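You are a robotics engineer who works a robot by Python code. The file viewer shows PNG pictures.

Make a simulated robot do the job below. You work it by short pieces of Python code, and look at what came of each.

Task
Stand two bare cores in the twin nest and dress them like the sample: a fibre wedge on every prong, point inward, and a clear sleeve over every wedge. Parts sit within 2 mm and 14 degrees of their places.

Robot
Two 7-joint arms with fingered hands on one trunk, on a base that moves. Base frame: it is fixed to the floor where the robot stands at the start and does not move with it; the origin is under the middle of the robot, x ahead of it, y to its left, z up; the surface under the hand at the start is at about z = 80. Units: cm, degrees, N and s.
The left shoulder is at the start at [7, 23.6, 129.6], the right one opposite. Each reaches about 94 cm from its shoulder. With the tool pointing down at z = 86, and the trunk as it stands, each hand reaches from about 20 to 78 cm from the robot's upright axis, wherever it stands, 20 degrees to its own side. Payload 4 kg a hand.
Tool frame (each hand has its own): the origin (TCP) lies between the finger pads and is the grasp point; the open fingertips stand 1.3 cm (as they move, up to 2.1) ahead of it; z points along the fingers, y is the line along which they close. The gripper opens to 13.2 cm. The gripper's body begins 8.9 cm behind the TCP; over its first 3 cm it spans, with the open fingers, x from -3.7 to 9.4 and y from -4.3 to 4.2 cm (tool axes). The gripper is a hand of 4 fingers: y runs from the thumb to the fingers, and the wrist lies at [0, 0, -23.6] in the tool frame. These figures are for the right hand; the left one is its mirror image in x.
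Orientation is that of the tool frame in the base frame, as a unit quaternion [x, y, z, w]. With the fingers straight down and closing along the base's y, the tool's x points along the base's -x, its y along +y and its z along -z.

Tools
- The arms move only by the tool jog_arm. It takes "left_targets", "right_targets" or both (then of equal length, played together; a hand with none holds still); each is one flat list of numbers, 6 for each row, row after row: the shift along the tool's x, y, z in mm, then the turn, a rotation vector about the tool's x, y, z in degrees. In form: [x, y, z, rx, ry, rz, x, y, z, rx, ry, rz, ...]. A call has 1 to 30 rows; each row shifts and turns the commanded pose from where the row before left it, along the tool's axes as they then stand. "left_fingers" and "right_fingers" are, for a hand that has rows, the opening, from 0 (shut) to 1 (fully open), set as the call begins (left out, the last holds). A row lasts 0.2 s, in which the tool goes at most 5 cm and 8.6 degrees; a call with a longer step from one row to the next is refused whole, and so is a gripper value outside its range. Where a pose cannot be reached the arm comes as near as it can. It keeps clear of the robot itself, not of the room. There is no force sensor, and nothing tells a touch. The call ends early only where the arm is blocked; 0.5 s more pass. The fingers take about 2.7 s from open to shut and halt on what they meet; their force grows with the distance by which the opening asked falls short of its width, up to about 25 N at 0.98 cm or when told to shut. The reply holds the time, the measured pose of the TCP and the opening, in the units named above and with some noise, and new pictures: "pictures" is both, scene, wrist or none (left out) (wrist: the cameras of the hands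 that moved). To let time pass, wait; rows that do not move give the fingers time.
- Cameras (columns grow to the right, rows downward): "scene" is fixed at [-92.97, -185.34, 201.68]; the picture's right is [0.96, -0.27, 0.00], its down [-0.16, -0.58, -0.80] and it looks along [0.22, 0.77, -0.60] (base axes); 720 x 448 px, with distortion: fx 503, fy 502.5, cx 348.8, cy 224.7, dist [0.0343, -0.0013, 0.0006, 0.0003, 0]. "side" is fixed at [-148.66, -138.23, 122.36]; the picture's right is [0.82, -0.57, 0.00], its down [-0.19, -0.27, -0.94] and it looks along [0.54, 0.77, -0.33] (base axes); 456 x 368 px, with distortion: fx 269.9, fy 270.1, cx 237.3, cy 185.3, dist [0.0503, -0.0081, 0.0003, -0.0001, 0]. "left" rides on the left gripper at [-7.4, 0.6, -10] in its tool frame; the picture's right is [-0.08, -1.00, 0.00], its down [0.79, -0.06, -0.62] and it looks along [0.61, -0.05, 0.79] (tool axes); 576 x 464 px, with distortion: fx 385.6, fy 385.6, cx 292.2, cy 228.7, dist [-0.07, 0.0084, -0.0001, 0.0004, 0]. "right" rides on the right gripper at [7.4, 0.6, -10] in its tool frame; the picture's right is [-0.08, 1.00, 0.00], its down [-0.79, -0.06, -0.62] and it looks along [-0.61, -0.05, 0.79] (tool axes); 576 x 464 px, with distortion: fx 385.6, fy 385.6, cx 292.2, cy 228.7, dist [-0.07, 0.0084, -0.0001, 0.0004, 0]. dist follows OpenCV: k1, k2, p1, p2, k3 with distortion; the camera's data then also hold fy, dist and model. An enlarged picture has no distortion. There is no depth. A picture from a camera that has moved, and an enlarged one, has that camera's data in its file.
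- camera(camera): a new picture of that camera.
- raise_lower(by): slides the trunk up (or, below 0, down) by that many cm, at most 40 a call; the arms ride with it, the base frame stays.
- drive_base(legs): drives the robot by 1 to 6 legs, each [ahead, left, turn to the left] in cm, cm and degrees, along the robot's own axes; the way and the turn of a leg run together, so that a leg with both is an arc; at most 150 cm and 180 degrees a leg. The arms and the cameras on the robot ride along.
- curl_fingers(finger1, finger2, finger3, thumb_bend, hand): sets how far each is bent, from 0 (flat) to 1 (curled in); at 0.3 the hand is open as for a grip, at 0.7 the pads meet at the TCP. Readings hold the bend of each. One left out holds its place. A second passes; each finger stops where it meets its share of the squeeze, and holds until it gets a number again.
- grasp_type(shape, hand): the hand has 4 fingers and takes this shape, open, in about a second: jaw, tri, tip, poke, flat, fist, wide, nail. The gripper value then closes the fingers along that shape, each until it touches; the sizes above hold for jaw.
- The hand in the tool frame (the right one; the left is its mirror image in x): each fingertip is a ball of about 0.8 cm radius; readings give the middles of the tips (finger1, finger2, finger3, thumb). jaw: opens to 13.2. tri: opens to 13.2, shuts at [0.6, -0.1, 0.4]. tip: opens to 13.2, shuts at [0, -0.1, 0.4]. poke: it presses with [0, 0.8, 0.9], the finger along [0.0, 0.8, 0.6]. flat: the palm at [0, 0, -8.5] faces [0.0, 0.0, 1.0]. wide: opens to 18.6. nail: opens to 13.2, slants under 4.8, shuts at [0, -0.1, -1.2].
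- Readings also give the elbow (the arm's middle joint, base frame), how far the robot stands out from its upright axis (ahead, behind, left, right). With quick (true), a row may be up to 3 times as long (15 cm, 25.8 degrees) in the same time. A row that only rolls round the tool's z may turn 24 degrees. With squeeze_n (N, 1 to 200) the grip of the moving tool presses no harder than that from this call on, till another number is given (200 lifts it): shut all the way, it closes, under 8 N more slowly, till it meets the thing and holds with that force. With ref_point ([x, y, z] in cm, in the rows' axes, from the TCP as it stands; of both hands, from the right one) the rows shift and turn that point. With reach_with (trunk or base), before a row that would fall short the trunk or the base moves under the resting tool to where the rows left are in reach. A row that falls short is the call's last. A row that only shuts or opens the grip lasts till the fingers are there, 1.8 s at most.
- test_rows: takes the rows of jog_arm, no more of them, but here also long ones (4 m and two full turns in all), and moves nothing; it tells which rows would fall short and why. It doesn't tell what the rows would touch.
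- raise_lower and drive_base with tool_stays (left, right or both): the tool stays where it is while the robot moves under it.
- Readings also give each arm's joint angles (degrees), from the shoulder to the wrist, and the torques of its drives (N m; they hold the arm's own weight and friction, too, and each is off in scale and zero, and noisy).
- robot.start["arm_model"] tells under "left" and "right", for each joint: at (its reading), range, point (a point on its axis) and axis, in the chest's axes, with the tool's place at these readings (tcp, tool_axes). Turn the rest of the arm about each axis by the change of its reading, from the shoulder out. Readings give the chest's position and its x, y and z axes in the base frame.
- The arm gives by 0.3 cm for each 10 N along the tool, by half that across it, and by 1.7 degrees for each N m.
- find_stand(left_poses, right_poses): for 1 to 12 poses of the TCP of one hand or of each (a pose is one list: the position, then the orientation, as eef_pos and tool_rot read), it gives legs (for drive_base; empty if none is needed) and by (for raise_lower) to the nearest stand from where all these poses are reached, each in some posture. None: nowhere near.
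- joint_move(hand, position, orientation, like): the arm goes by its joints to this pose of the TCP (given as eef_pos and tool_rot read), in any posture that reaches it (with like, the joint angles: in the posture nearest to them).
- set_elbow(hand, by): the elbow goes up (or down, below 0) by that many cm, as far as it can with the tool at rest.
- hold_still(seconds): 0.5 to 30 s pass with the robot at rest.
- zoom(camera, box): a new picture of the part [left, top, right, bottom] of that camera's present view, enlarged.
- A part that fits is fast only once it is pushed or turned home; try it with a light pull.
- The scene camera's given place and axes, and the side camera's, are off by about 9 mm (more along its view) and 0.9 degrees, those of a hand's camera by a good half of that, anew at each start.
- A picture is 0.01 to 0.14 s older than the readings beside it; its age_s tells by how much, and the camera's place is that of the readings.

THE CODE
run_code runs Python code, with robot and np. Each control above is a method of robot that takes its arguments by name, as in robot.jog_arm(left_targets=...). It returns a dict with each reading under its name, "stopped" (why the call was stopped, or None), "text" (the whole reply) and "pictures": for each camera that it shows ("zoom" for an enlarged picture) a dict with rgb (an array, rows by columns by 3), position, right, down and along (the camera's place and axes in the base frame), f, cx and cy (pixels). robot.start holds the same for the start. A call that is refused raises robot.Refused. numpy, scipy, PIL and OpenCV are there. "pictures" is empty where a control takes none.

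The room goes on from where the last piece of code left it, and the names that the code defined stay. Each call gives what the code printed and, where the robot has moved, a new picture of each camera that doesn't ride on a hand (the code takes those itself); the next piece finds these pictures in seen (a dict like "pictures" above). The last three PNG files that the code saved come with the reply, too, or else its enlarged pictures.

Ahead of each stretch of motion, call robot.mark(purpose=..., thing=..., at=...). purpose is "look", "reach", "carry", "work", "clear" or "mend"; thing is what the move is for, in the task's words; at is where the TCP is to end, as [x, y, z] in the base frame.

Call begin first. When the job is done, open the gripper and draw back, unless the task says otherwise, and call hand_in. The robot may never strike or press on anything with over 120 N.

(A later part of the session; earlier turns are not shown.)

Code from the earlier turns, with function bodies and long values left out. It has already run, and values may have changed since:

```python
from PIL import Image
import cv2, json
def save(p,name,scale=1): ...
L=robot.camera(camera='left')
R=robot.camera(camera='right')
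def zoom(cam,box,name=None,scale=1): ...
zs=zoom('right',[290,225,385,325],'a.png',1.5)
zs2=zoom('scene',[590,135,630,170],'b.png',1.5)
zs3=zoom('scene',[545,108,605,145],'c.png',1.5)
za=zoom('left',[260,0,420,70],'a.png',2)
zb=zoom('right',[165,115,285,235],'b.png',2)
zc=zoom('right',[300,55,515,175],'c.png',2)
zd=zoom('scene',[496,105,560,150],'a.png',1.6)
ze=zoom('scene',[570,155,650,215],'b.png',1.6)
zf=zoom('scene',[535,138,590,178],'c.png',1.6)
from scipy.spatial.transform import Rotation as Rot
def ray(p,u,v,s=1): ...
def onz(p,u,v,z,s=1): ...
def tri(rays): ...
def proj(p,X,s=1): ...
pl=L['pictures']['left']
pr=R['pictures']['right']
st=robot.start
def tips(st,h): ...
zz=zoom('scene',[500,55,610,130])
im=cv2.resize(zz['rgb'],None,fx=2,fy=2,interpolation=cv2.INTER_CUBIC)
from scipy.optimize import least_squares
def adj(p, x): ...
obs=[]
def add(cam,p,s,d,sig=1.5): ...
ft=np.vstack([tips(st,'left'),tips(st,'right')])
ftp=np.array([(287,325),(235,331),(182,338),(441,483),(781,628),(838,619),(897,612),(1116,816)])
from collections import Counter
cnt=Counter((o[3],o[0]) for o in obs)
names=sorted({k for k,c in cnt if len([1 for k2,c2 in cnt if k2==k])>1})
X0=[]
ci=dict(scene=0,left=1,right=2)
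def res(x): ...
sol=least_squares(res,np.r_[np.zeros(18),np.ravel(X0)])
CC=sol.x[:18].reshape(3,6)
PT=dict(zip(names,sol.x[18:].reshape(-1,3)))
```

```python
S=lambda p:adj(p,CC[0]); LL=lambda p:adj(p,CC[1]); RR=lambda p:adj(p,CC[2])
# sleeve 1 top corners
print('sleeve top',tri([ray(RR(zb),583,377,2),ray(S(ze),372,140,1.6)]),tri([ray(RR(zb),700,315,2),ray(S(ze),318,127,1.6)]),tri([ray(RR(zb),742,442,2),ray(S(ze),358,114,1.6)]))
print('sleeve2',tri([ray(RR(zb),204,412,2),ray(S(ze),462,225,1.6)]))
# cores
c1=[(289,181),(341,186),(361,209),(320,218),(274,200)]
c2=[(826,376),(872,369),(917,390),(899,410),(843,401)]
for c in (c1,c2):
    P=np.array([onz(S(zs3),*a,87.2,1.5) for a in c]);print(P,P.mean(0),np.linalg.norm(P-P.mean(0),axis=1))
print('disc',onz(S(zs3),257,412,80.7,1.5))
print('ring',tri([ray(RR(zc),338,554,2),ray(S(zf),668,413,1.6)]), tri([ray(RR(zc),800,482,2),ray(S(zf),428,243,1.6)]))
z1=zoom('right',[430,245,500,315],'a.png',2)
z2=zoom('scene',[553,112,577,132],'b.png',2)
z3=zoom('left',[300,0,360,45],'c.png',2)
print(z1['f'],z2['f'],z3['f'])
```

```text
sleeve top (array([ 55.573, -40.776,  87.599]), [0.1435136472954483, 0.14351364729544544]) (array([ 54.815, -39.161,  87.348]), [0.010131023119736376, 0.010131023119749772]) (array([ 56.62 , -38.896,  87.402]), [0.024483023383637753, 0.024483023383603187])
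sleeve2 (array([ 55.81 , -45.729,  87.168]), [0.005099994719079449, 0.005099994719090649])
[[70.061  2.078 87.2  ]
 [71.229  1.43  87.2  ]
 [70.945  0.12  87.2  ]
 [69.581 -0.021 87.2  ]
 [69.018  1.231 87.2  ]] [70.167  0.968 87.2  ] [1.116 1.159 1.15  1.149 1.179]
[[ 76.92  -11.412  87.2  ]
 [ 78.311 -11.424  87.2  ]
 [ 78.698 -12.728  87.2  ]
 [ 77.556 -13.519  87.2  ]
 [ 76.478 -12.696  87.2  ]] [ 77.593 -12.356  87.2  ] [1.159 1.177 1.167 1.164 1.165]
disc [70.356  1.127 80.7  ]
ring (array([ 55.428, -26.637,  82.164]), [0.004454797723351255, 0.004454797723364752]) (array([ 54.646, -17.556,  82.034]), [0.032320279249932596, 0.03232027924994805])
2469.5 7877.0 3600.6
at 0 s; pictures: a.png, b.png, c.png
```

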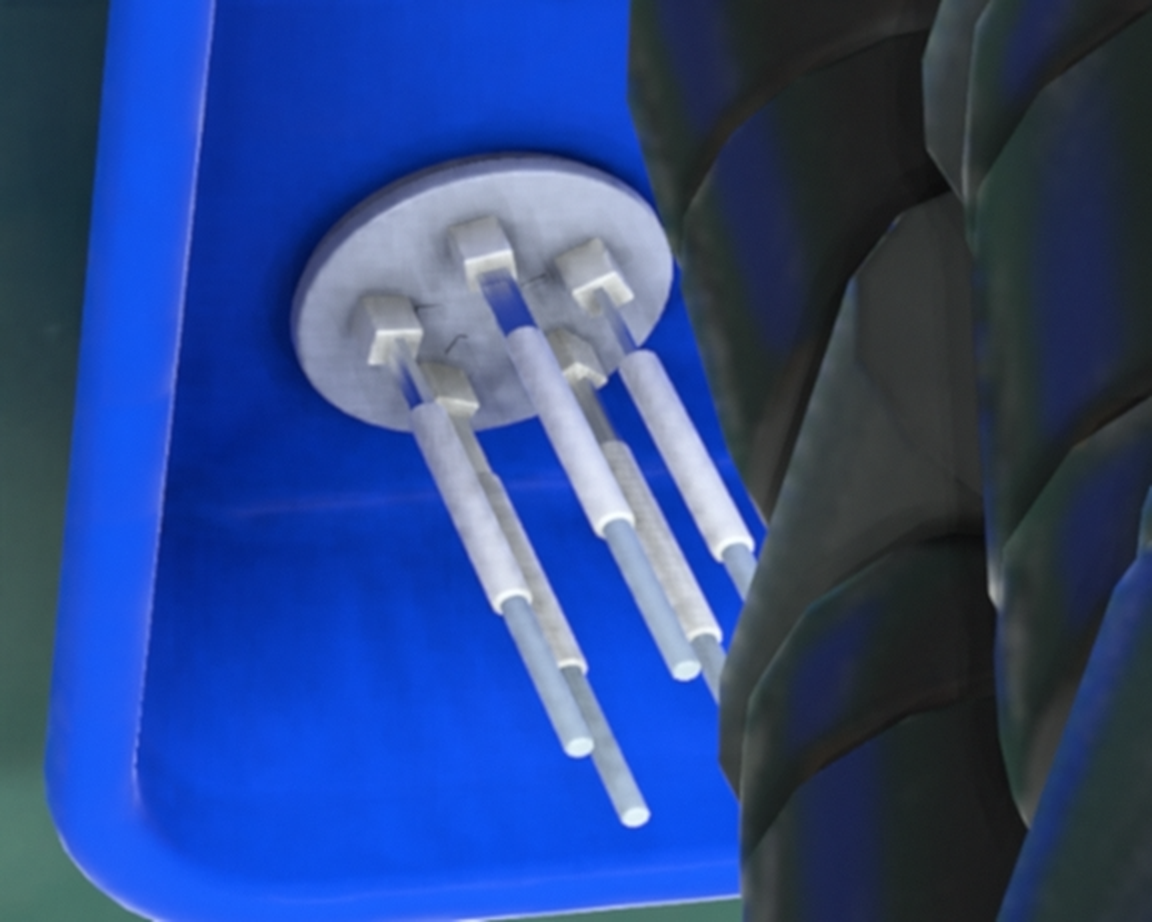

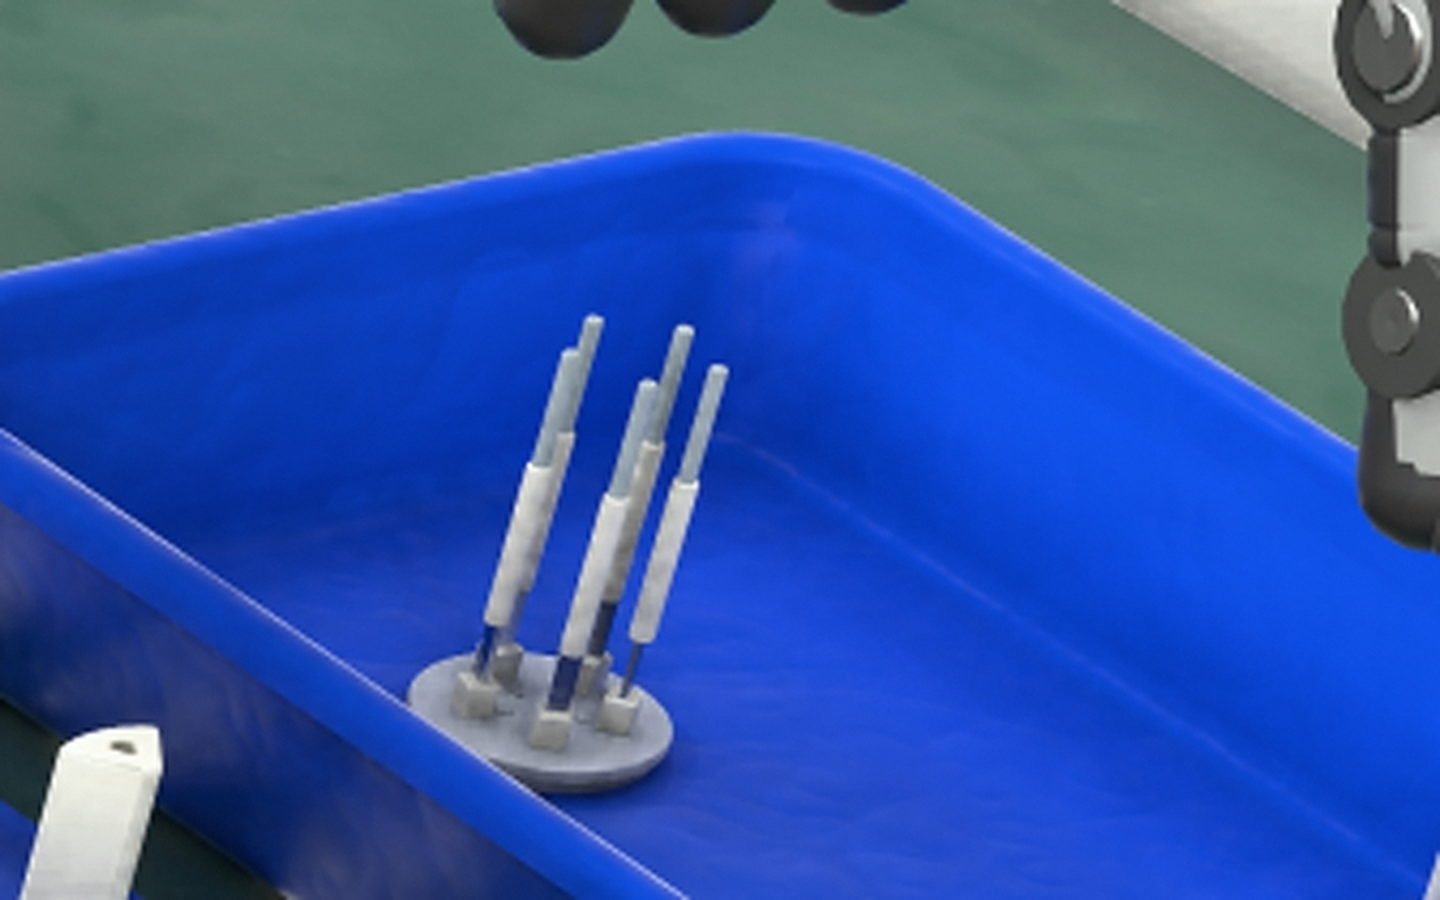

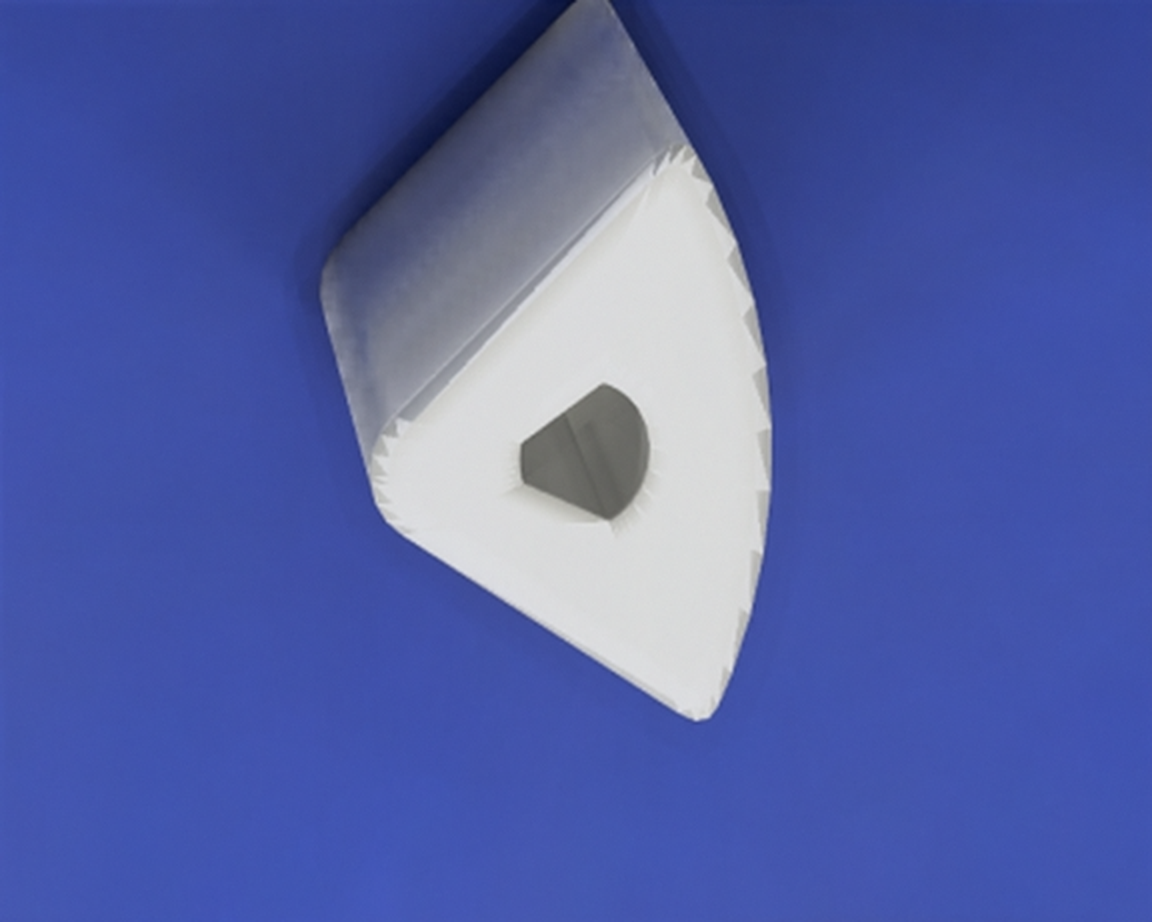

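```python
W=lambda u,v,z=84.8:onz(LL(z3),u,v,z,2)
hc=W(590,452)
for n,a in dict(c1=(690,146),c2=(703,720),arc=(772,445),arc2=(750,290),arc3=(755,580),p1=(398,420),p2=(390,525),p=(371,478),h1=(604,383),h2=(612,520),h3=(649,450),h4=(521,445),h5=(524,483),e1=(550,615),e2=(530,290)).items(): print(n,W(*a)-hc)
print('bottom',W(321,285,80.62)-hc,W(371,478)-hc)
# core 2
m=[((578,747),(843,401)),((685,670),(826,376)),((635,817),(917,390))]
for a in [(578,747),(685,670),(635,817)]:
    print(onz(RR(z1),*a,87.2,2))
o=RR(z1)
tp=onz(o,578,747,87.2,2)
D=(tp-o['position'])@o['along']; print('mm/px',D*10/o['f']/2, 'tip dia',29*D*10/o['f']/2,'white dia',39*(D+1.2)*10/o['f']/2)
for z in np.arange(80.2,87.3,0.5): print(round(z,1),proj(o,[tp[0],tp[1],z],2))
print([onz(o,*a,80.55,2) for a in [(297,330),(672,250),(520,165),(410,431)]])
o=RR(zc)
print([onz(o,*a,82.1,2) for a in [(236,560),(446,545),(343,459),(332,647),(205,560),(484,545)]])
o=RR(zs)
for n,a in dict(a=(333,538),b=(349,623),c=(472,636),d=(543,560),e=(451,492),ctr=(428,569)).items(): print(n,onz(o,*a,89.95,1.5))
for a,b in [((333,538),(699,201)),((543,560),(575,115)),((472,636),(679,130))]:
    print(tri([ray(RR(zs),*a,1.5),ray(S(zs2),*b,1.5)]))
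print('hole in sample',tri([ray(RR(zs),392,441,1.5),ray(S(zs2),585,250,1.5)]),tri([ray(RR(zs),355,489,1.5),ray(S(zs2),648,258,1.5)]))
```

```text
c1 [ 0.954 -0.21   0.   ]
c2 [-0.815 -0.525  0.   ]
arc [ 0.073 -0.634  0.   ]
arc2 [ 0.54  -0.483  0.   ]
arc3 [-0.354 -0.64   0.   ]
p1 [0.045 0.685 0.   ]
p2 [-0.284  0.672  0.   ]
p [-0.142  0.757  0.   ]
h1 [ 0.216 -0.018  0.   ]
h2 [-0.205 -0.108  0.   ]
h3 [ 0.023 -0.206  0.   ]
h4 [0.002 0.245 0.   ]
h5 [-0.115  0.218  0.   ]
e1 [-0.522  0.069  0.   ]
e2 [0.479 0.278 0.   ]
bottom [-0.149  0.743 -4.18 ] [-0.142  0.757  0.   ]
[ 77.782 -13.268  87.2  ]
[ 76.701 -12.453  87.2  ]
[ 78.902 -12.468  87.2  ]
mm/px 0.10007971884224097 tip dia 2.9023118464249884 white dia 3.997865058333934
80.2 [[351.2  263.61]]
80.7 [[365.878 294.895]]
81.2 [[380.771 326.636]]
81.7 [[395.881 358.842]]
82.2 [[411.215 391.523]]
82.7 [[426.777 424.691]]
83.2 [[442.572 458.356]]
83.7 [[458.606 492.529]]
84.2 [[474.883 527.222]]
84.7 [[491.411 562.448]]
85.2 [[508.193 598.218]]
85.7 [[525.237 634.544]]
86.2 [[542.549 671.441]]
86.7 [[560.134 708.922]]
87.2 [[578. 747.]]
[array([ 78.425, -13.86 ,  80.55 ]), array([77.479, -9.957, 80.55 ]), array([ 76.077, -11.882,  80.55 ]), array([ 80.131, -12.302,  80.55 ])]
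[array([ 55.444, -28.69 ,  82.1  ]), array([ 55.422, -24.458,  82.1  ]), array([ 53.482, -26.621,  82.1  ]), array([ 57.52 , -26.658,  82.1  ]), array([ 55.4  , -29.318,  82.1  ]), array([ 55.476, -23.691,  82.1  ])]
a [ 73.282 -31.899  89.95 ]
b [ 75.548 -31.664  89.95 ]
c [ 76.059 -29.493  89.95 ]
d [ 74.108 -28.294  89.95 ]
e [ 72.263 -29.89   89.95 ]
ctr [ 74.203 -30.274  89.95 ]
(array([ 74.272, -31.932,  89.555]), [0.3548159812170662, 0.35481598121708646])
(array([ 73.932, -28.323,  90.126]), [0.020560351679475793, 0.02056035167948692])
(array([ 75.854, -29.511,  90.099]), [0.01278861250448762, 0.012788612504515098])
hole in sample (array([ 73.055, -30.74 ,  88.054]), [0.04694517989151328, 0.04694517989152752]) (array([ 74.259, -31.405,  88.029]), [0.03072298716165422, 0.030722987161689905])
at 0 s; pictures: none, as the robot has not moved
```

```python
P=[];A=[]
for i in range(6):
    p=robot.camera(camera='right')['pictures']['right'];P.append(p['position']);A.append(p['along'])
print(np.array(P),np.array(A))
print(robot.camera(camera='right')['text'])
z4=zoom('scene',[530,100,615,155],'a.png',1.8)
z5=zoom('right',[25,125,175,245],'b.png',2)
R0=Rot.from_quat([0,1,0,0])
def ori(yaw,tilt=0):
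    # tilt>0: fingers lean towards tool -x (base +x at yaw 0)
    return Rot.from_euler('z',yaw,degrees=True)*R0*Rot.from_euler('y',-tilt,degrees=True)
cmd={h:[np.array(st[h+'_eef_pos'],float),Rot.from_quat(st[h+'_tool_rot'])] for h in('left','right')}
def rows_from(p,r,poses):
    out=[]
    for p2,r2 in poses:
        out+=list(r.inv().apply(np.array(p2)-p)*10)+list(np.degrees((r.inv()*r2).as_rotvec()))
        p,r=np.array(p2,float),r2
    return [float(x) for x in out]
def test(h,poses):
    return robot.test_rows(**{h+'_targets':rows_from(*cmd[h],poses)})['text']
print(ori(0,20).apply([0,0,1]))
for yaw in (17,-19):
  for t in (0,15,25):
    print(yaw,t,test('right',[([74,-13,96],ori(yaw,t)),([77.6,-12.4,92],ori(yaw,t)),([77.6,-12.4,84.5],ori(yaw,t))]))
print(test('left',[([70.2,1,93],ori(0,0)),([70.2,1,84.5],ori(0,0))]))
```

```text
[[ 38.55 -33.03 119.63]
 [ 38.55 -33.03 119.63]
 [ 38.55 -33.03 119.63]
 [ 38.55 -33.03 119.63]
 [ 38.55 -33.03 119.63]
 [ 38.55 -33.03 119.63]] [[ 0.615 -0.048 -0.787]
 [ 0.615 -0.048 -0.787]
 [ 0.615 -0.048 -0.787]
 [ 0.615 -0.048 -0.787]
 [ 0.615 -0.048 -0.787]
 [ 0.615 -0.048 -0.787]]
taken
[ 0.342  0.    -0.94 ]
17 0 right hand would fall short: row 1, 2, 3 (row 1: joint 1, 2 at its end (1 is at the shoulder); short by 20.1 cm and 10.0 degrees; no clear posture reaches the last pose from here; it does with the base 10.0 cm ahead and 0.0 to the left; it does with the tool turned by [9.0, -29.0, 0.0] degrees about the base axes; with reach_with the robot looks for a place from which the rows are in reach)
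right fingertips at the last pose, as now bent (base frame): [[73.1, -5.9, 84.0], [75.3, -5.3, 84.0], [77.5, -4.6, 84.0], [79.7, -19.5, 84.2]]
17 15 right hand would fall short: row 1, 2, 3 (row 1: joint 1, 2 at its end (1 is at the shoulder); short by 16.2 cm and 9.0 degrees; another posture of the arm reaches the last pose; with reach_with the robot looks for a place from which the rows are in reach)
right fingertips at the last pose, as now bent (base frame): [[73.3, -5.9, 83.4], [75.4, -5.2, 84.0], [77.6, -4.6, 84.6], [79.8, -19.5, 84.2]]
17 25 right hand would fall short: row 1, 2, 3 (row 1: joint 1, 2 at its end (1 is at the shoulder); short by 13.0 cm and 11.0 degrees; another posture of the arm reaches the last pose; with reach_with the robot looks for a place from which the rows are in reach)
right fingertips at the last pose, as now bent (base frame): [[73.5, -5.8, 83.1], [75.5, -5.2, 84.1], [77.5, -4.6, 85.0], [79.8, -19.5, 84.2]]
-19 0 right hand would fall short: row 1, 2, 3 (row 1: joint 1, 2 at its end (1 is at the shoulder); short by 20.1 cm and 11.0 degrees; no clear posture reaches the last pose from here; it does with the base 10.0 cm ahead and 0.0 to the left; it does with the tool turned by [13.0, -27.0, 0.0] degrees about the base axes; with reach_with the robot looks for a place from which the rows are in reach)
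right fingertips at the last pose, as now bent (base frame): [[77.7, -4.6, 84.0], [79.9, -5.3, 84.0], [82.1, -6.1, 84.0], [75.0, -19.4, 84.1]]
-19 15 right hand would fall short: row 1, 2, 3 (row 1: joint 1, 2 at its end (1 is at the shoulder); short by 17.9 cm and 11.0 degrees; another posture of the arm reaches the last pose; with reach_with the robot looks for a place from which the rows are in reach)
right fingertips at the last pose, as now bent (base frame): [[77.9, -4.7, 83.4], [80.0, -5.4, 84.0], [82.1, -6.1, 84.6], [75.1, -19.5, 84.2]]
-19 25 right hand would fall short: row 1, 2, 3 (row 1: joint 1, 2 at its end (1 is at the shoulder); short by 16.5 cm and 14.0 degrees; another posture of the arm reaches the last pose; with reach_with the robot looks for a place from which the rows are in reach)
right fingertips at the last pose, as now bent (base frame): [[78.1, -4.7, 83.1], [80.1, -5.4, 84.1], [82.1, -6.1, 85.0], [75.2, -19.5, 84.2]]
left hand would fall short: row 1, 2 (row 1: joint 3 at its end (1 is at the shoulder); short by 1.5 cm and 0.0 degrees; another posture of the arm reaches the last pose; with reach_with the robot looks for a place from which the rows are in reach)
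left fingertips at the last pose, as now bent (base frame): [[72.4, 8.4, 84.1], [70.1, 8.4, 84.1], [67.8, 8.4, 84.1], [70.1, -6.6, 84.2]]
at 0 s; pictures: scene, side, a.png, b.png
```

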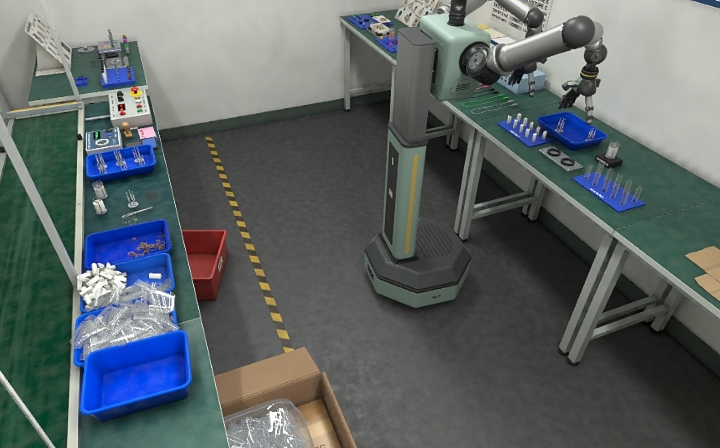

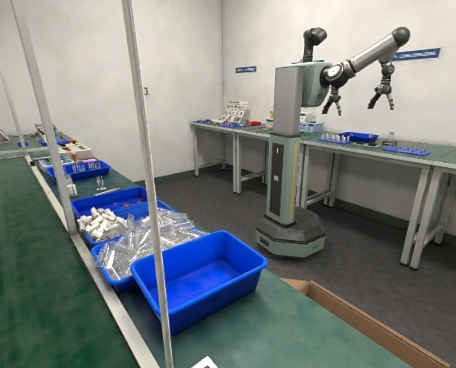

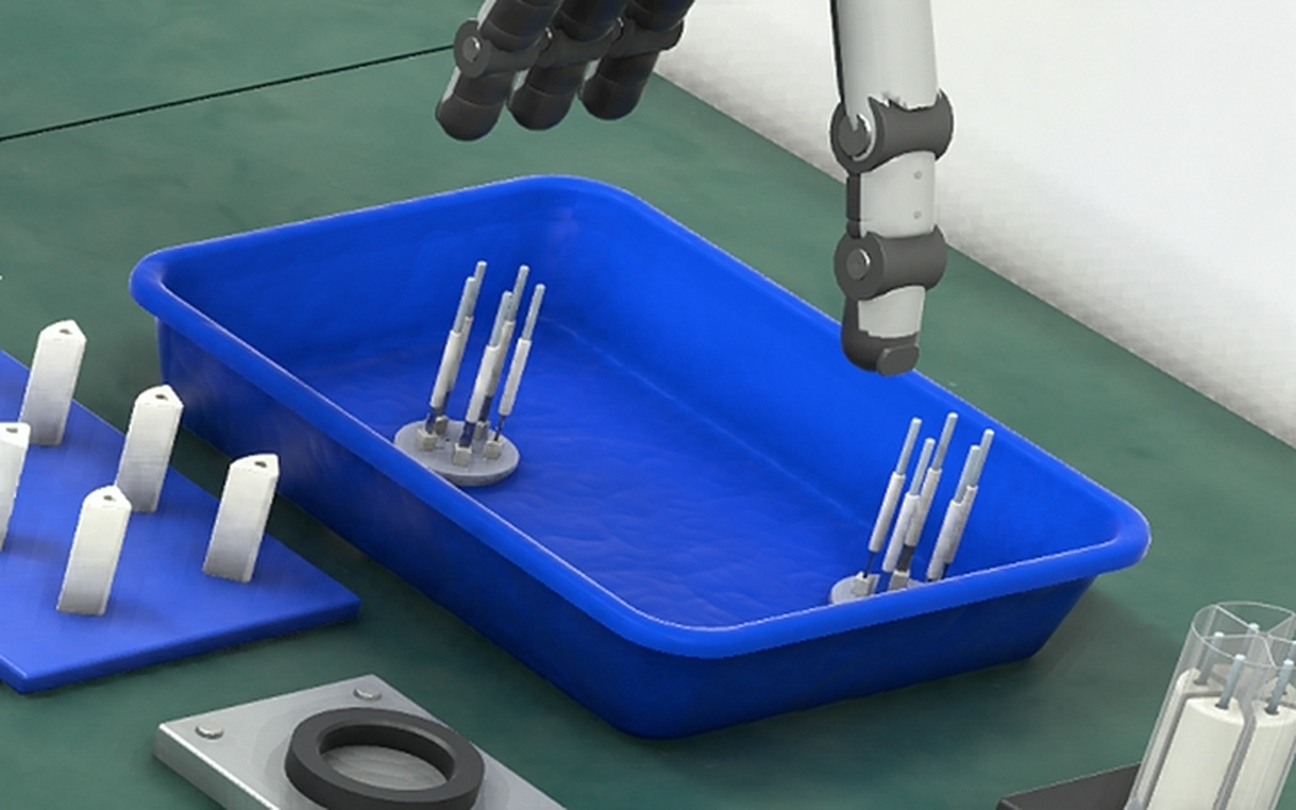

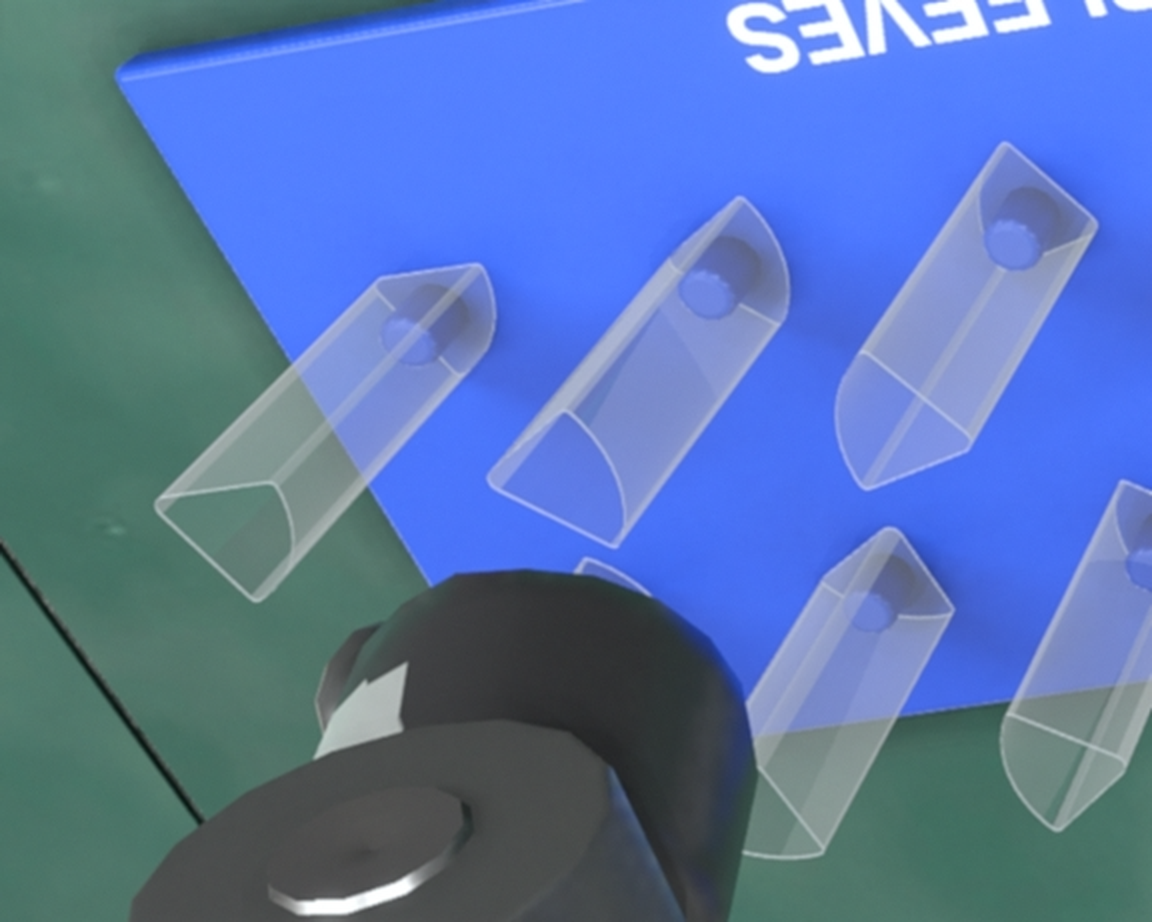

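```python
AM=st['arm_model']
chest=np.array(st['chest position']);chax=np.array(st['chest axes']).T
def fk(h,q,chest=chest,full=False):
    m=AM[h];Rm=np.eye(3);t=np.zeros(3);pts=[]
    for i in range(7):
        a=np.array(m['axis'][i]);a=a/np.linalg.norm(a);p=np.array(m['point'][i])
        pts.append(Rm@p+t)
        Ri=Rot.from_rotvec(a*np.radians(q[i]-m['at'][i])).as_matrix()
        t=t+Rm@(p-Ri@p);Rm=Rm@Ri
    P=chax@(Rm@np.array(m['tcp'])+t)+chest;Q=chax@Rm@np.array(m['tool_axes']).T
    if full: return P,Q,[chax@x+chest for x in pts]
    return P,Q
def ik(h,p,r,q0,chest=chest,w=0.0):
    rg=np.array(AM[h]['range']);mid=rg.mean(1);half=(rg[:,1]-rg[:,0])/2
    def f(q):
        P,Q=fk(h,q,chest)
        return np.r_[P-p,np.degrees((r.inv()*Rot.from_matrix(Q)).as_rotvec())*.5,w*(((q-mid)/half)**3)[:6],1e-4*(q-q0)]
    s=least_squares(f,np.clip(q0,rg[:,0]+.1,rg[:,1]-.1),bounds=(rg[:,0],rg[:,1]))
    return s.x,np.linalg.norm(s.fun[:6])
rng=np.random.default_rng(0)
def sols(h,p,r,chest=chest,n=25):
    rg=np.array(AM[h]['range']);out=[]
    for i in range(n):
        q,e=ik(h,np.array(p,float),r,rng.uniform(rg[:,0],rg[:,1]),chest,w=.1)
        if e<.1 and not any(np.abs(q-o).max()<5 for o in out): out.append(q)
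    for q in out: print('   ',q.round(0),'elbow',fk(h,q,chest,True)[2][3].round(0))
for nm,h,p,r in [('core2','right',[77.6,-12.4,84.5],ori(17,25)),('nestR','right',[55.4,-26.6,88],ori(0)),('nestL','right',[54.6,-17.6,88],ori(0)),('sl','right',[62,-59,87],ori(0)),('core1','left',[70.2,1,84.5],ori(0)),('core2','left',[77.6,-12.4,84.5],ori(-19,25)),('nestR','left',[55.4,-26.6,88],ori(0)),('nestR hi','left',[55.4,-26.6,94],ori(0)),('w','left',[50,15,85],ori(0))]:
    print(nm,h);sols(h,p,r)
print([onz(S(z4),*a,84.6,1.8) for a in [(135,275),(560,178),(1148,535),(720,635)]])
```

```text
core2 right
    [ 53.   7. -28.  43. -47. -53. -42.] elbow [ 36. -27. 111.]
    [ 86. -23. 127.  45.  41.   4. 129.] elbow [ 40. -12. 125.]
    [ 69.  12. -73.  39. -53. -22.  -6.] elbow [ 40. -28. 118.]
    [ 55.   9. -35.  41. -49. -49. -35.] elbow [ 37. -27. 112.]
nestR right
    [  95.   39. -117.   90.  -66.    4.   50.] elbow [ 36. -43. 131.]
    [110. -22. 144.  94.  42.  15. 110.] elbow [ 39. -13. 138.]
nestL right
    [  96.   29. -118.   92.  -64.    4.   62.] elbow [ 39. -38. 131.]
sl right
    [  82.   32. -147.   17.  -53.   53.    8.] elbow [ 37. -40. 123.]
    [ 52.  31.  21.  31. -41. -89. -86.] elbow [ 32. -43. 114.]
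    [  55.   24.   16.   31.   40.  -89. -159.] elbow [ 35. -38. 114.]
core1 left
    [ 60. -16. -10.  21. -11. -83. 119.] elbow [ 37.  14. 116.]
core2 left
nestR left
nestR hi left
w left
    [  92.   28. -117.   99.  -64.   -2. -111.] elbow [ 39.  38. 129.]
[array([61.943,  9.033, 84.6  ]), array([80.246, 11.285, 84.6  ]), array([ 83.098, -16.083,  84.6  ]), array([ 65.909, -17.746,  84.6  ])]
at 0 s; pictures: none, as the robot has not moved
```

```python
def ik(h,p,r,q0,chest=chest,w=0.0):
    rg=np.array(AM[h]['range']);mid=rg.mean(1);half=(rg[:,1]-rg[:,0])/2
    def f(q):
        P,Q=fk(h,q,chest)
        return np.r_[P-p,np.degrees((r.inv()*Rot.from_matrix(Q)).as_rotvec())*.5,w*(((q-mid)/half)**3)[:6],1e-4*(q-q0)]
    s=least_squares(f,np.array(q0,float),method='lm')
    return s.x,np.linalg.norm(s.fun[:6])
for off in ([9,-20,0],[11,-20,0],[9,-20,-6]):
  print(off)
  for nm,h,p,r in [('core1','left',[70.2,1,84.5],ori(0)),('core2','left',[77.6,-12.4,84.5],ori(-19,0)),('core2','left',[77.6,-12.4,84.5],ori(-19,15)),('nestR','left',[55.4,-26.6,88],ori(0)),('nestR hi','left',[55.4,-26.6,95],ori(0)),('w','left',[50,15,85],ori(0)),('w','left',[52,-5,95],ori(0)),('nestL','right',[54.6,-17.6,97],ori(0)),('nestR','right',[55.4,-26.6,88],ori(0)),('sl','right',[63,-59,87],ori(0)),('sl','right',[55.6,-39.6,97],ori(0))]:
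    q,e=ik(h,np.array(p,float),r,[95,30,-115,95,-65,5,-90 if h=='left' else 60],chest+off,.3)
    print('  ',nm,h,q.round(0),round(e,2),fk(h,q,chest+off,True)[2][3].round(0))
print('table edge',onz(LL(pl),230,338,80,2),onz(LL(pl),1100,331,80,2),onz(RR(pr),0,92,80,2),onz(RR(pr),380,2,80,2))
ps=st['pictures']['scene']
print('legs',onz(S(ps),463,238,0),onz(S(ps),575,362,0),onz(S(ps),563,352,0),onz(S(ps),531,219,0))
z6=zoom('scene',[350,130,650,380],'a.png',1.5)
```

```text
[9, -20, 0]
   core1 left [  88.   25. -116.   70.  -65.    8. -133.] 0.0 [ 49.  16. 127.]
   core2 left [  86.  -10. -143.   29.  -54.   41. -144.] 0.03 [ 50.  -4. 125.]
   core2 left [  79.   13. -100.   58.  -61.   -9. -155.] 0.0 [ 50.   8. 123.]
   nestR left [  95.   -3. -116.   87.  -64.    6.  -89.] 0.0 [ 51.  -1. 131.]
   nestR hi left [ 106.   -3. -116.   93.  -62.   15.  -84.] 0.0 [ 50.  -1. 138.]
   w left [  85.   67. -109.  115.  -69.  -12. -134.] 0.0 [ 32.  34. 127.]
   w left [ 109.   32. -121.  121.  -65.    4.  -95.] 0.0 [ 46.  20. 138.]
   nestL right [ 110.    4. -117.  102.  -61.   15.   97.] 0.0 [ 49. -43. 140.]
   nestR right [  97.   17. -119.  104.  -63.    1.   85.] 0.0 [ 50. -51. 132.]
   sl right [  92.   53. -114.   86.  -67.    3.   33.] 0.0 [ 39. -70. 129.]
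   sl right [ 112.   38. -122.  117.  -66.    8.   75.] 0.0 [ 43. -63. 139.]
[11, -20, 0]
   core1 left [  89.   28. -116.   76.  -64.    5. -130.] 0.0 [ 50.  17. 128.]
   core2 left [  85.   -4. -124.   35.  -65.   24. -153.] 0.01 [ 52.  -2. 125.]
   core2 left [  80.   16. -101.   65.  -60.  -11. -150.] 0.0 [ 52.  10. 123.]
   nestR left [  96.   -3. -116.   92.  -63.    5.  -85.] 0.0 [ 53.  -1. 132.]
   nestR hi left [ 107.   -3. -116.   97.  -62.   14.  -81.] 0.0 [ 51.  -1. 138.]
   w left [  83.   69. -108.  118.  -69.  -14. -133.] 0.0 [ 33.  35. 127.]
   w left [ 110.   33. -121.  125.  -65.    2.  -92.] 0.0 [ 47.  20. 138.]
   nestL right [ 111.    4. -116.  106.  -61.   14.  100.] 0.0 [ 51. -43. 141.]
   nestR right [  97.   17. -119.  108.  -62.   -1.   88.] 0.0 [ 52. -51. 132.]
   sl right [  92.   56. -114.   91.  -68.    1.   34.] 0.0 [ 40. -71. 129.]
   sl right [ 113.   40. -122.  121.  -67.    7.   78.] 0.0 [ 45. -64. 139.]
[9, -20, -6]
   core1 left [  98.   26. -120.   76.  -66.   13. -129.] 0.0 [ 48.  16. 126.]
   core2 left [  92.   -6. -133.   35.  -63.   36. -149.] 0.02 [ 50.  -3. 123.]
   core2 left [  89.   14. -107.   65.  -62.   -2. -147.] 0.0 [ 50.   9. 122.]
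   nestR left [ 105.   -3. -116.   92.  -63.   14.  -85.] 0.0 [ 50.  -1. 131.]
   nestR hi left [ 115.   -2. -115.   96.  -61.   22.  -82.] 0.0 [ 48.  -1. 137.]
   w left [ 100.   68. -117.  120.  -73.   -5. -129.] 0.0 [ 32.  35. 125.]
   w left [ 119.   33. -121.  124.  -65.   12.  -93.] 0.0 [ 44.  20. 137.]
   nestL right [ 119.    5. -116.  104.  -61.   23.   99.] 0.0 [ 47. -43. 139.]
   nestR right [ 107.   17. -119.  109.  -62.    8.   89.] 0.0 [ 49. -51. 132.]
   sl right [ 104.   54. -121.   91.  -70.    8.   36.] 0.0 [ 38. -70. 127.]
   sl right [ 122.   38. -123.  118.  -67.   16.   76.] 0.0 [ 42. -63. 138.]
table edge [35.721 24.193 80.   ] [ 39.772 -18.901  80.   ] [ 44.249 -63.074  80.   ] [ 42.317 -42.886  80.   ]
legs [41.62 22.95  0.  ] [ 51.219 -74.59    0.   ] [ 49.262 -68.086  -0.   ] [92.141 28.011  0.   ]
at 0 s; pictures: a.png
```

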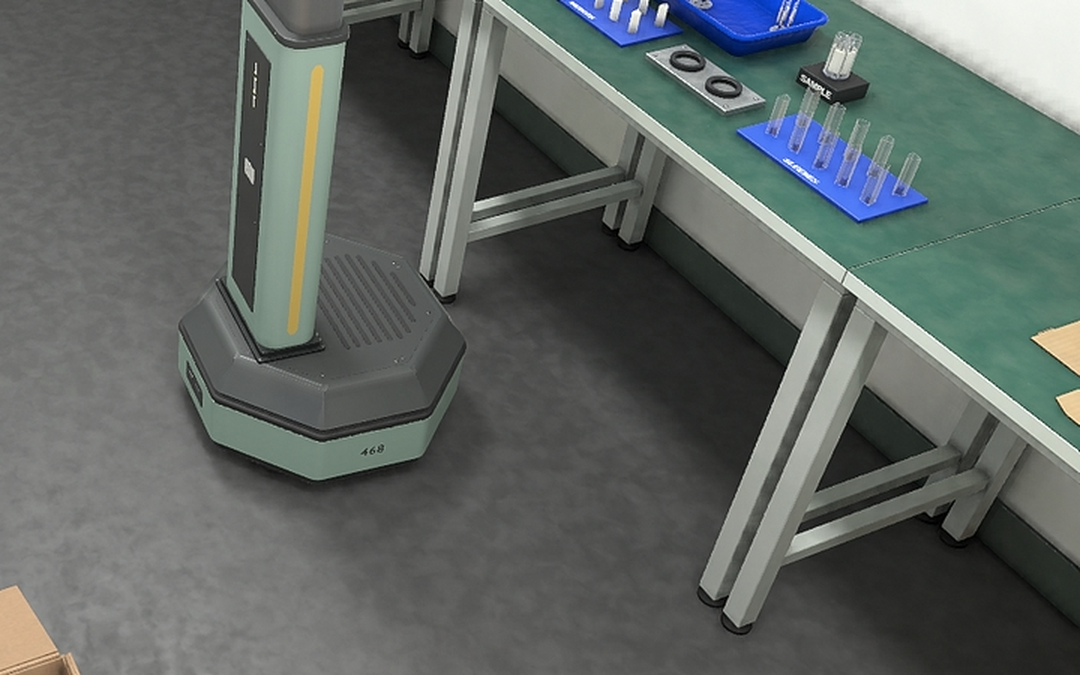

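```python
V0={}
for i,(u,v) in enumerate([(182,25),(256,22),(330,22),(404,22),(474,22)]):
    V0['w%d'%(i+1)]=zoom('left',[u-48,0,u+48,70])
V0['Ls']=zoom('left',[470,0,576,85])
robot.mark(purpose='reach',thing='bare core',at=[59,-12.8,103.3])
last=robot.drive_base(legs=[[11,-20,0]])
print(last['text'])
L=robot.camera(camera='left');R=robot.camera(camera='right')
pl1=L['pictures']['left'];pr1=R['pictures']['right']
save(pl1,'l.png',2);save(pr1,'r.png',2)
```

```text
clock: 2.3
left_eef_pos: [58.9, -12.39, 103.36]
left_tool_rot: [-0.001, 1.0, 0.001, -0.002]
left_grip_width: 13.2
left_shape: jaw
left_bend: [0.3, 0.3, 0.3, 0.3]
left_fingertips: [[-2.24, 7.39, 0.47], [-0.03, 7.43, 0.53], [2.29, 7.36, 0.45], [-0.02, -7.67, 0.38]]
left_joint angles: [111.9, 21.6, -108.1, 108.5, -74.3, 16.1, -94.1]
left_joint torques: [18.89, 1.5, 5.72, -2.58, 0.02, -0.4, 0.25]
left_elbow: [49.4, 14.33, 140.9]
right_eef_pos: [57.02, -52.97, 109.59]
right_tool_rot: [-0.001, 1.0, 0.001, -0.001]
right_grip_width: 13.18
right_shape: jaw
right_bend: [0.3, 0.3, 0.3, 0.3]
right_fingertips: [[2.29, 7.42, 0.53], [0.0, 7.42, 0.48], [-2.36, 7.4, 0.45], [0.01, -7.51, 0.41]]
right_joint angles: [-32.3, 130.2, 34.3, 118.2, -68.6, 26.4, 56.0]
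right_joint torques: [15.08, 7.41, 7.42, -3.27, 0.06, 0.03, -0.02]
right_elbow: [32.84, -68.56, 148.38]
trunk travel left (down, up): [-77.5, 16.5]
robot x, y, heading: [11.06, -19.41, -0.3]
stands out: [58.0, 28.8, 40.2, 57.6]
chest position: [11.57, -19.79, 129.57]
chest axes: [[1.0, 0.0016, -0.0038], [-0.0016, 1.0, 0.0016], [0.0038, -0.0016, 1.0]]
at 2 s; pictures: scene, side, l.png, r.png
```

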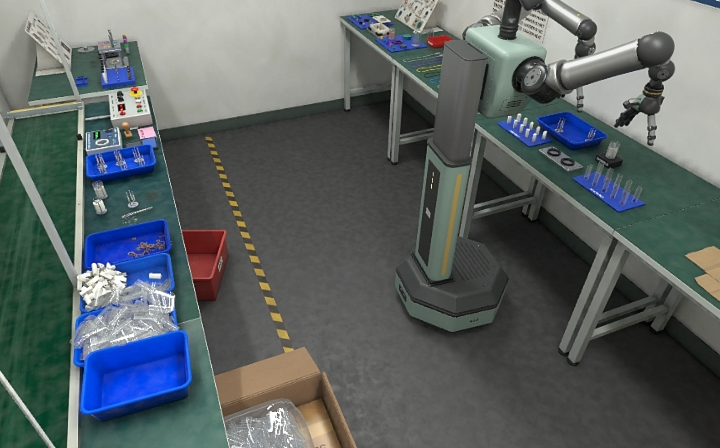

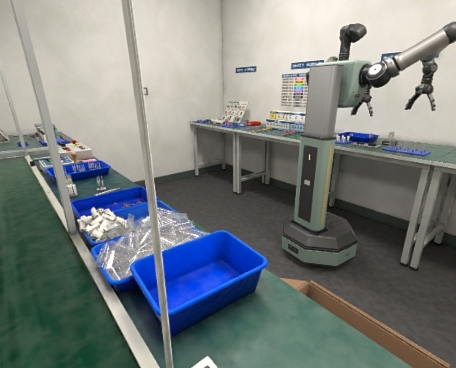

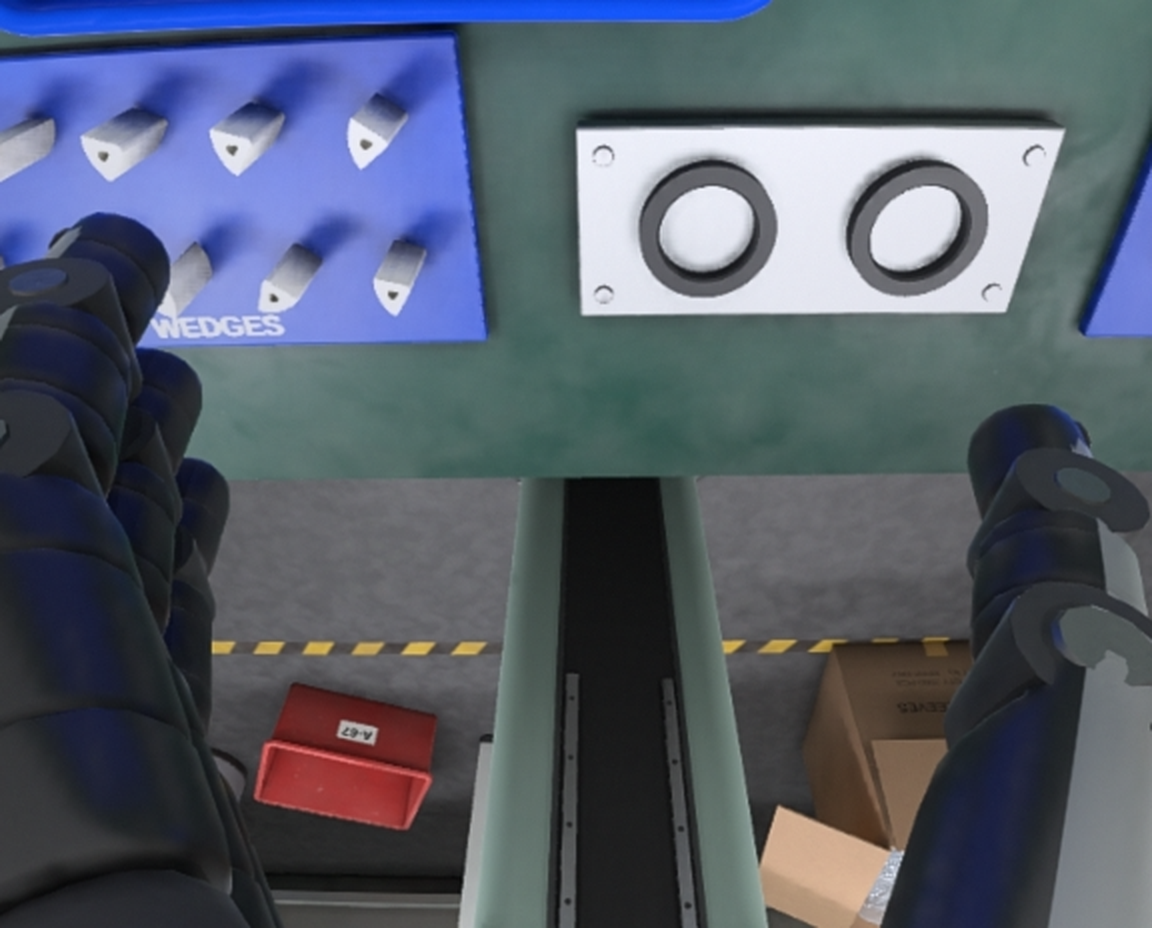

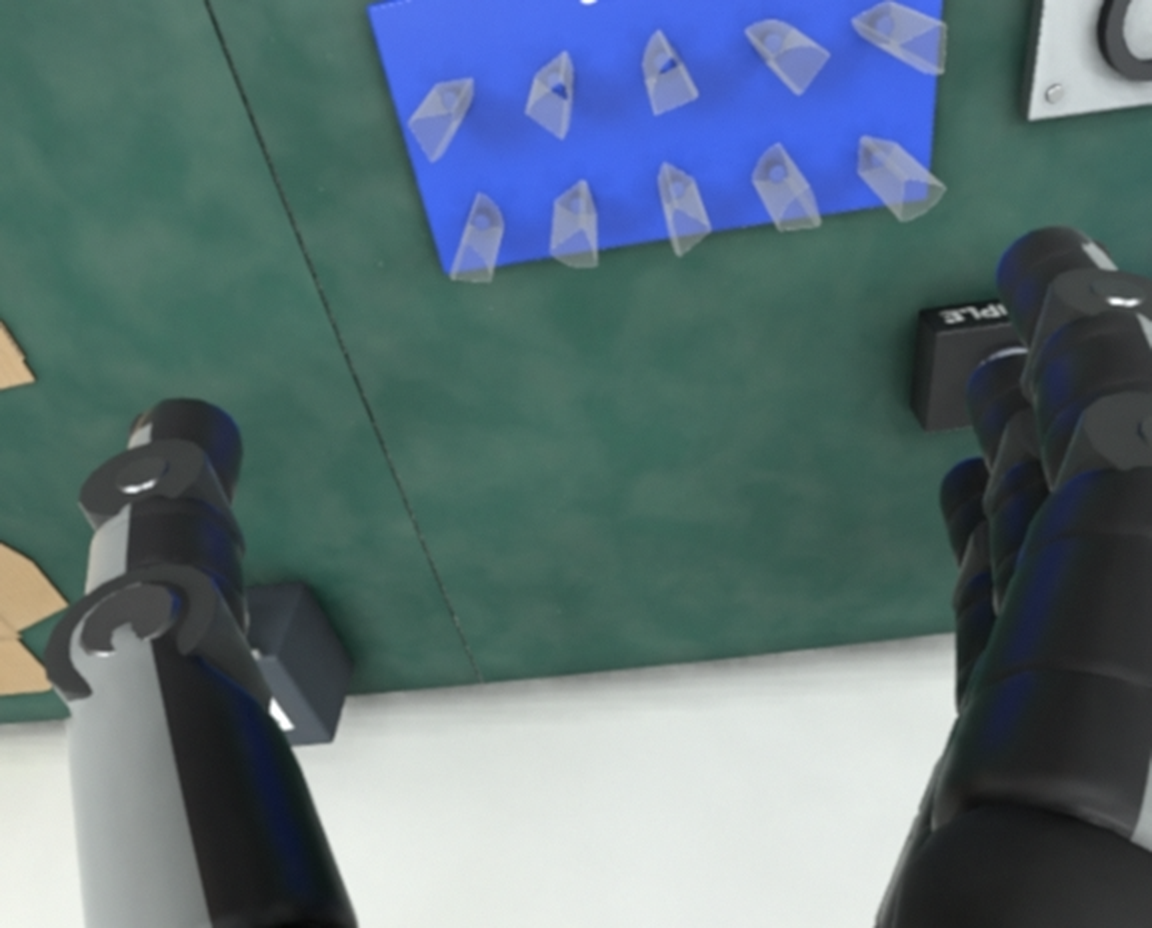

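```python
from scipy.ndimage import map_coordinates, gaussian_filter, gaussian_filter1d
V1={}
V1['nest']=zoom('left',[280,40,540,170]);V1['ringL']=zoom('left',[285,60,400,165]);V1['ringR']=zoom('left',[415,60,535,165])
V1['wa']=zoom('left',[150,35,250,175]);V1['wb']=zoom('left',[0,40,150,110]);V1['wc']=zoom('left',[70,105,170,185])
V1r={}
V1r['a']=zoom('right',[190,0,330,150]);V1r['b']=zoom('right',[300,0,480,140]);V1r['c']=zoom('right',[490,0,576,70]);V1r['d']=zoom('right',[195,10,365,145])
st1=last
# wedge outline from z3
g=z3['rgb'].astype(float)
def sample(img,P):
    return np.stack([map_coordinates(img[...,c],[P[...,1],P[...,0]],order=1,mode='nearest') for c in range(img.shape[2])],-1)
def wedge_outline(par=(0.635,0.765,0.175,0.05,0.22),n=1.0):
    # frame: hole at origin, +x outwards. arc at par0, point at -par1, side offset par2, corner radius, point radius
    a,pt,off,rc,rp=par;R0_=1.17;Ra=R0_+a;s,c=np.sin(np.radians(36)),np.cos(np.radians(36))
    # corner centre
    Rc=Ra-rc;thc=np.radians(36)-np.arcsin((off+rc)/Rc);cc=np.array([Rc*np.cos(thc)-R0_,Rc*np.sin(thc)])
    # point rounding centre (upper half), tangent to side and to x=-pt
    xc=R0_-pt+rp;yc=max((xc*s-off-rp)/c,0);pc=np.array([xc-R0_,yc]) if yc>0 else np.array([(off+rp)/s-R0_,0])
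    P=[];k=lambda m:np.linspace(0,1,int(m*n),endpoint=False)[:,None]
    t=k(12)*thc;P.append(np.hstack([Ra*np.cos(t)-R0_,Ra*np.sin(t)]))
    t=thc+k(3)*(np.radians(126)-thc);P.append(cc+rc*np.hstack([np.cos(t),np.sin(t)]))
    nn=np.array([-s,c]);A=cc+rc*nn;B=pc+rp*nn;P.append(A+k(16)*(B-A))
    t=np.radians(126)+k(4)*np.radians(54);P.append(pc+rp*np.hstack([np.cos(t),np.sin(t)]))
    P=np.vstack(P);return np.vstack([P,[[pc[0]-rp,0]],(P*[1,-1])[:0:-1]])
def place2(O,x,y,yaw,z):
    c,s=np.cos(np.radians(yaw)),np.sin(np.radians(yaw))
    return np.c_[x+O[:,0]*c-O[:,1]*s,y+O[:,0]*s+O[:,1]*c,np.full(len(O),z)]
def normals(uv,closed=True):
    t=(np.roll(uv,-1,0)-np.roll(uv,1,0)) if closed else np.gradient(uv,axis=0)
    t/=np.linalg.norm(t,axis=1)[:,None]+1e-12
    return np.c_[t[:,1],-t[:,0]]
def search(pic,uv,nn,rng_,mode='edge',sm=1.0,pol=0):
    img=pic.setdefault('_f',pic['rgb'].astype(np.float32))
    d=np.arange(-rng_-3,rng_+3.01,.5);tt=np.c_[-nn[:,1],nn[:,0]]
    prof=sum(sample(img,uv[:,None]+tt[:,None]*k+nn[:,None]*d[None,:,None]) for k in(-2,-1,0,1,2))/5
    if mode=='edge':
        G=gaussian_filter1d(prof,sm*2,axis=1,order=1)*2
        s=np.linalg.norm(G,axis=2)/1.73 if pol==0 else pol*G.mean(2)
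    else:
        s=-gaussian_filter1d(prof.mean(2),sm*2,axis=1,order=2)*4
    s2=s*np.exp(-.5*(d/(rng_*1.0))**2);s2[:,np.abs(d)>rng_]=-1e9
    i=s2.argmax(1);r=np.arange(len(uv))
    a,b,c=s[r,i-1],s[r,i],s[r,i+1];ok=(b>=a)&(b>=c)
    off=d[i]+.5*np.clip(.5*(a-c)/(a-2*b+c-1e-9),-1,1)
    H,W_=img.shape[:2];ok&=(uv[:,0]>3)&(uv[:,0]<W_-4)&(uv[:,1]>3)&(uv[:,1]<H-4)
    return uv+nn*off[:,None],np.where(ok,b,0)
def fit_curve(pic,fun,x0,rngs=(12,6,3,3),mode='edge',thr=2,prior=None,sm=1.0,pol=0,mask=None):
    x=np.array(x0,float)
    for rg in rngs:
        uv=proj(pic,fun(x));nn=normals(uv);m,s=search(pic,uv,nn,rg,mode,sm,pol);ok=s>thr
        if mask is not None: ok&=mask
        f=lambda x:np.r_[((proj(pic,fun(x))-m)*nn).sum(1)[ok],prior(x) if prior else []]
        so=least_squares(f,x,loss='cauchy',f_scale=max(rg/5,.5));x=so.x
    r=((proj(pic,fun(x))-m)*nn).sum(1)[ok]
    return x,float(np.median(np.abs(r))),float((np.abs(r)<1).sum()/len(ok))
def show(pic,curves,name,s=2,pts=None):
    im=cv2.resize(pic['rgb'].astype('uint8'),None,fx=s,fy=s,interpolation=cv2.INTER_CUBIC)
    cols=[(255,0,0),(0,255,0),(255,255,0),(255,0,255),(0,255,255)]
    for i,C in enumerate(curves):
        for u,v in proj(pic,C,s):
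            if abs(u)<1e4 and abs(v)<1e4: cv2.circle(im,(int(u*16),int(v*16)),20,cols[i%5],-1,cv2.LINE_AA,4)
    if name: Image.fromarray(im).save(name)
    return im
p=LL(z3)
fun=lambda x:place2(wedge_outline((x[2],x[3],x[4],.05,x[5])),hc[0]+x[0],hc[1]+x[1],x[6],84.8)
x,e,fr=fit_curve(p,fun,[0,0,.635,.765,.175,.22,-80],prior=lambda x:[x[0]*30,x[1]*30]);print(x,e,fr)
show(p,[fun(x)],'a.png')
save(V1['ringL'],'b.png',2);save(V1r['d'],'c.png',2)
```

```text
[ -0.001  -0.006   0.627   0.78    0.143   0.211 -79.011] 0.1434151894565743 0.6142857142857143
at 2 s; pictures: a.png, b.png, c.png
```

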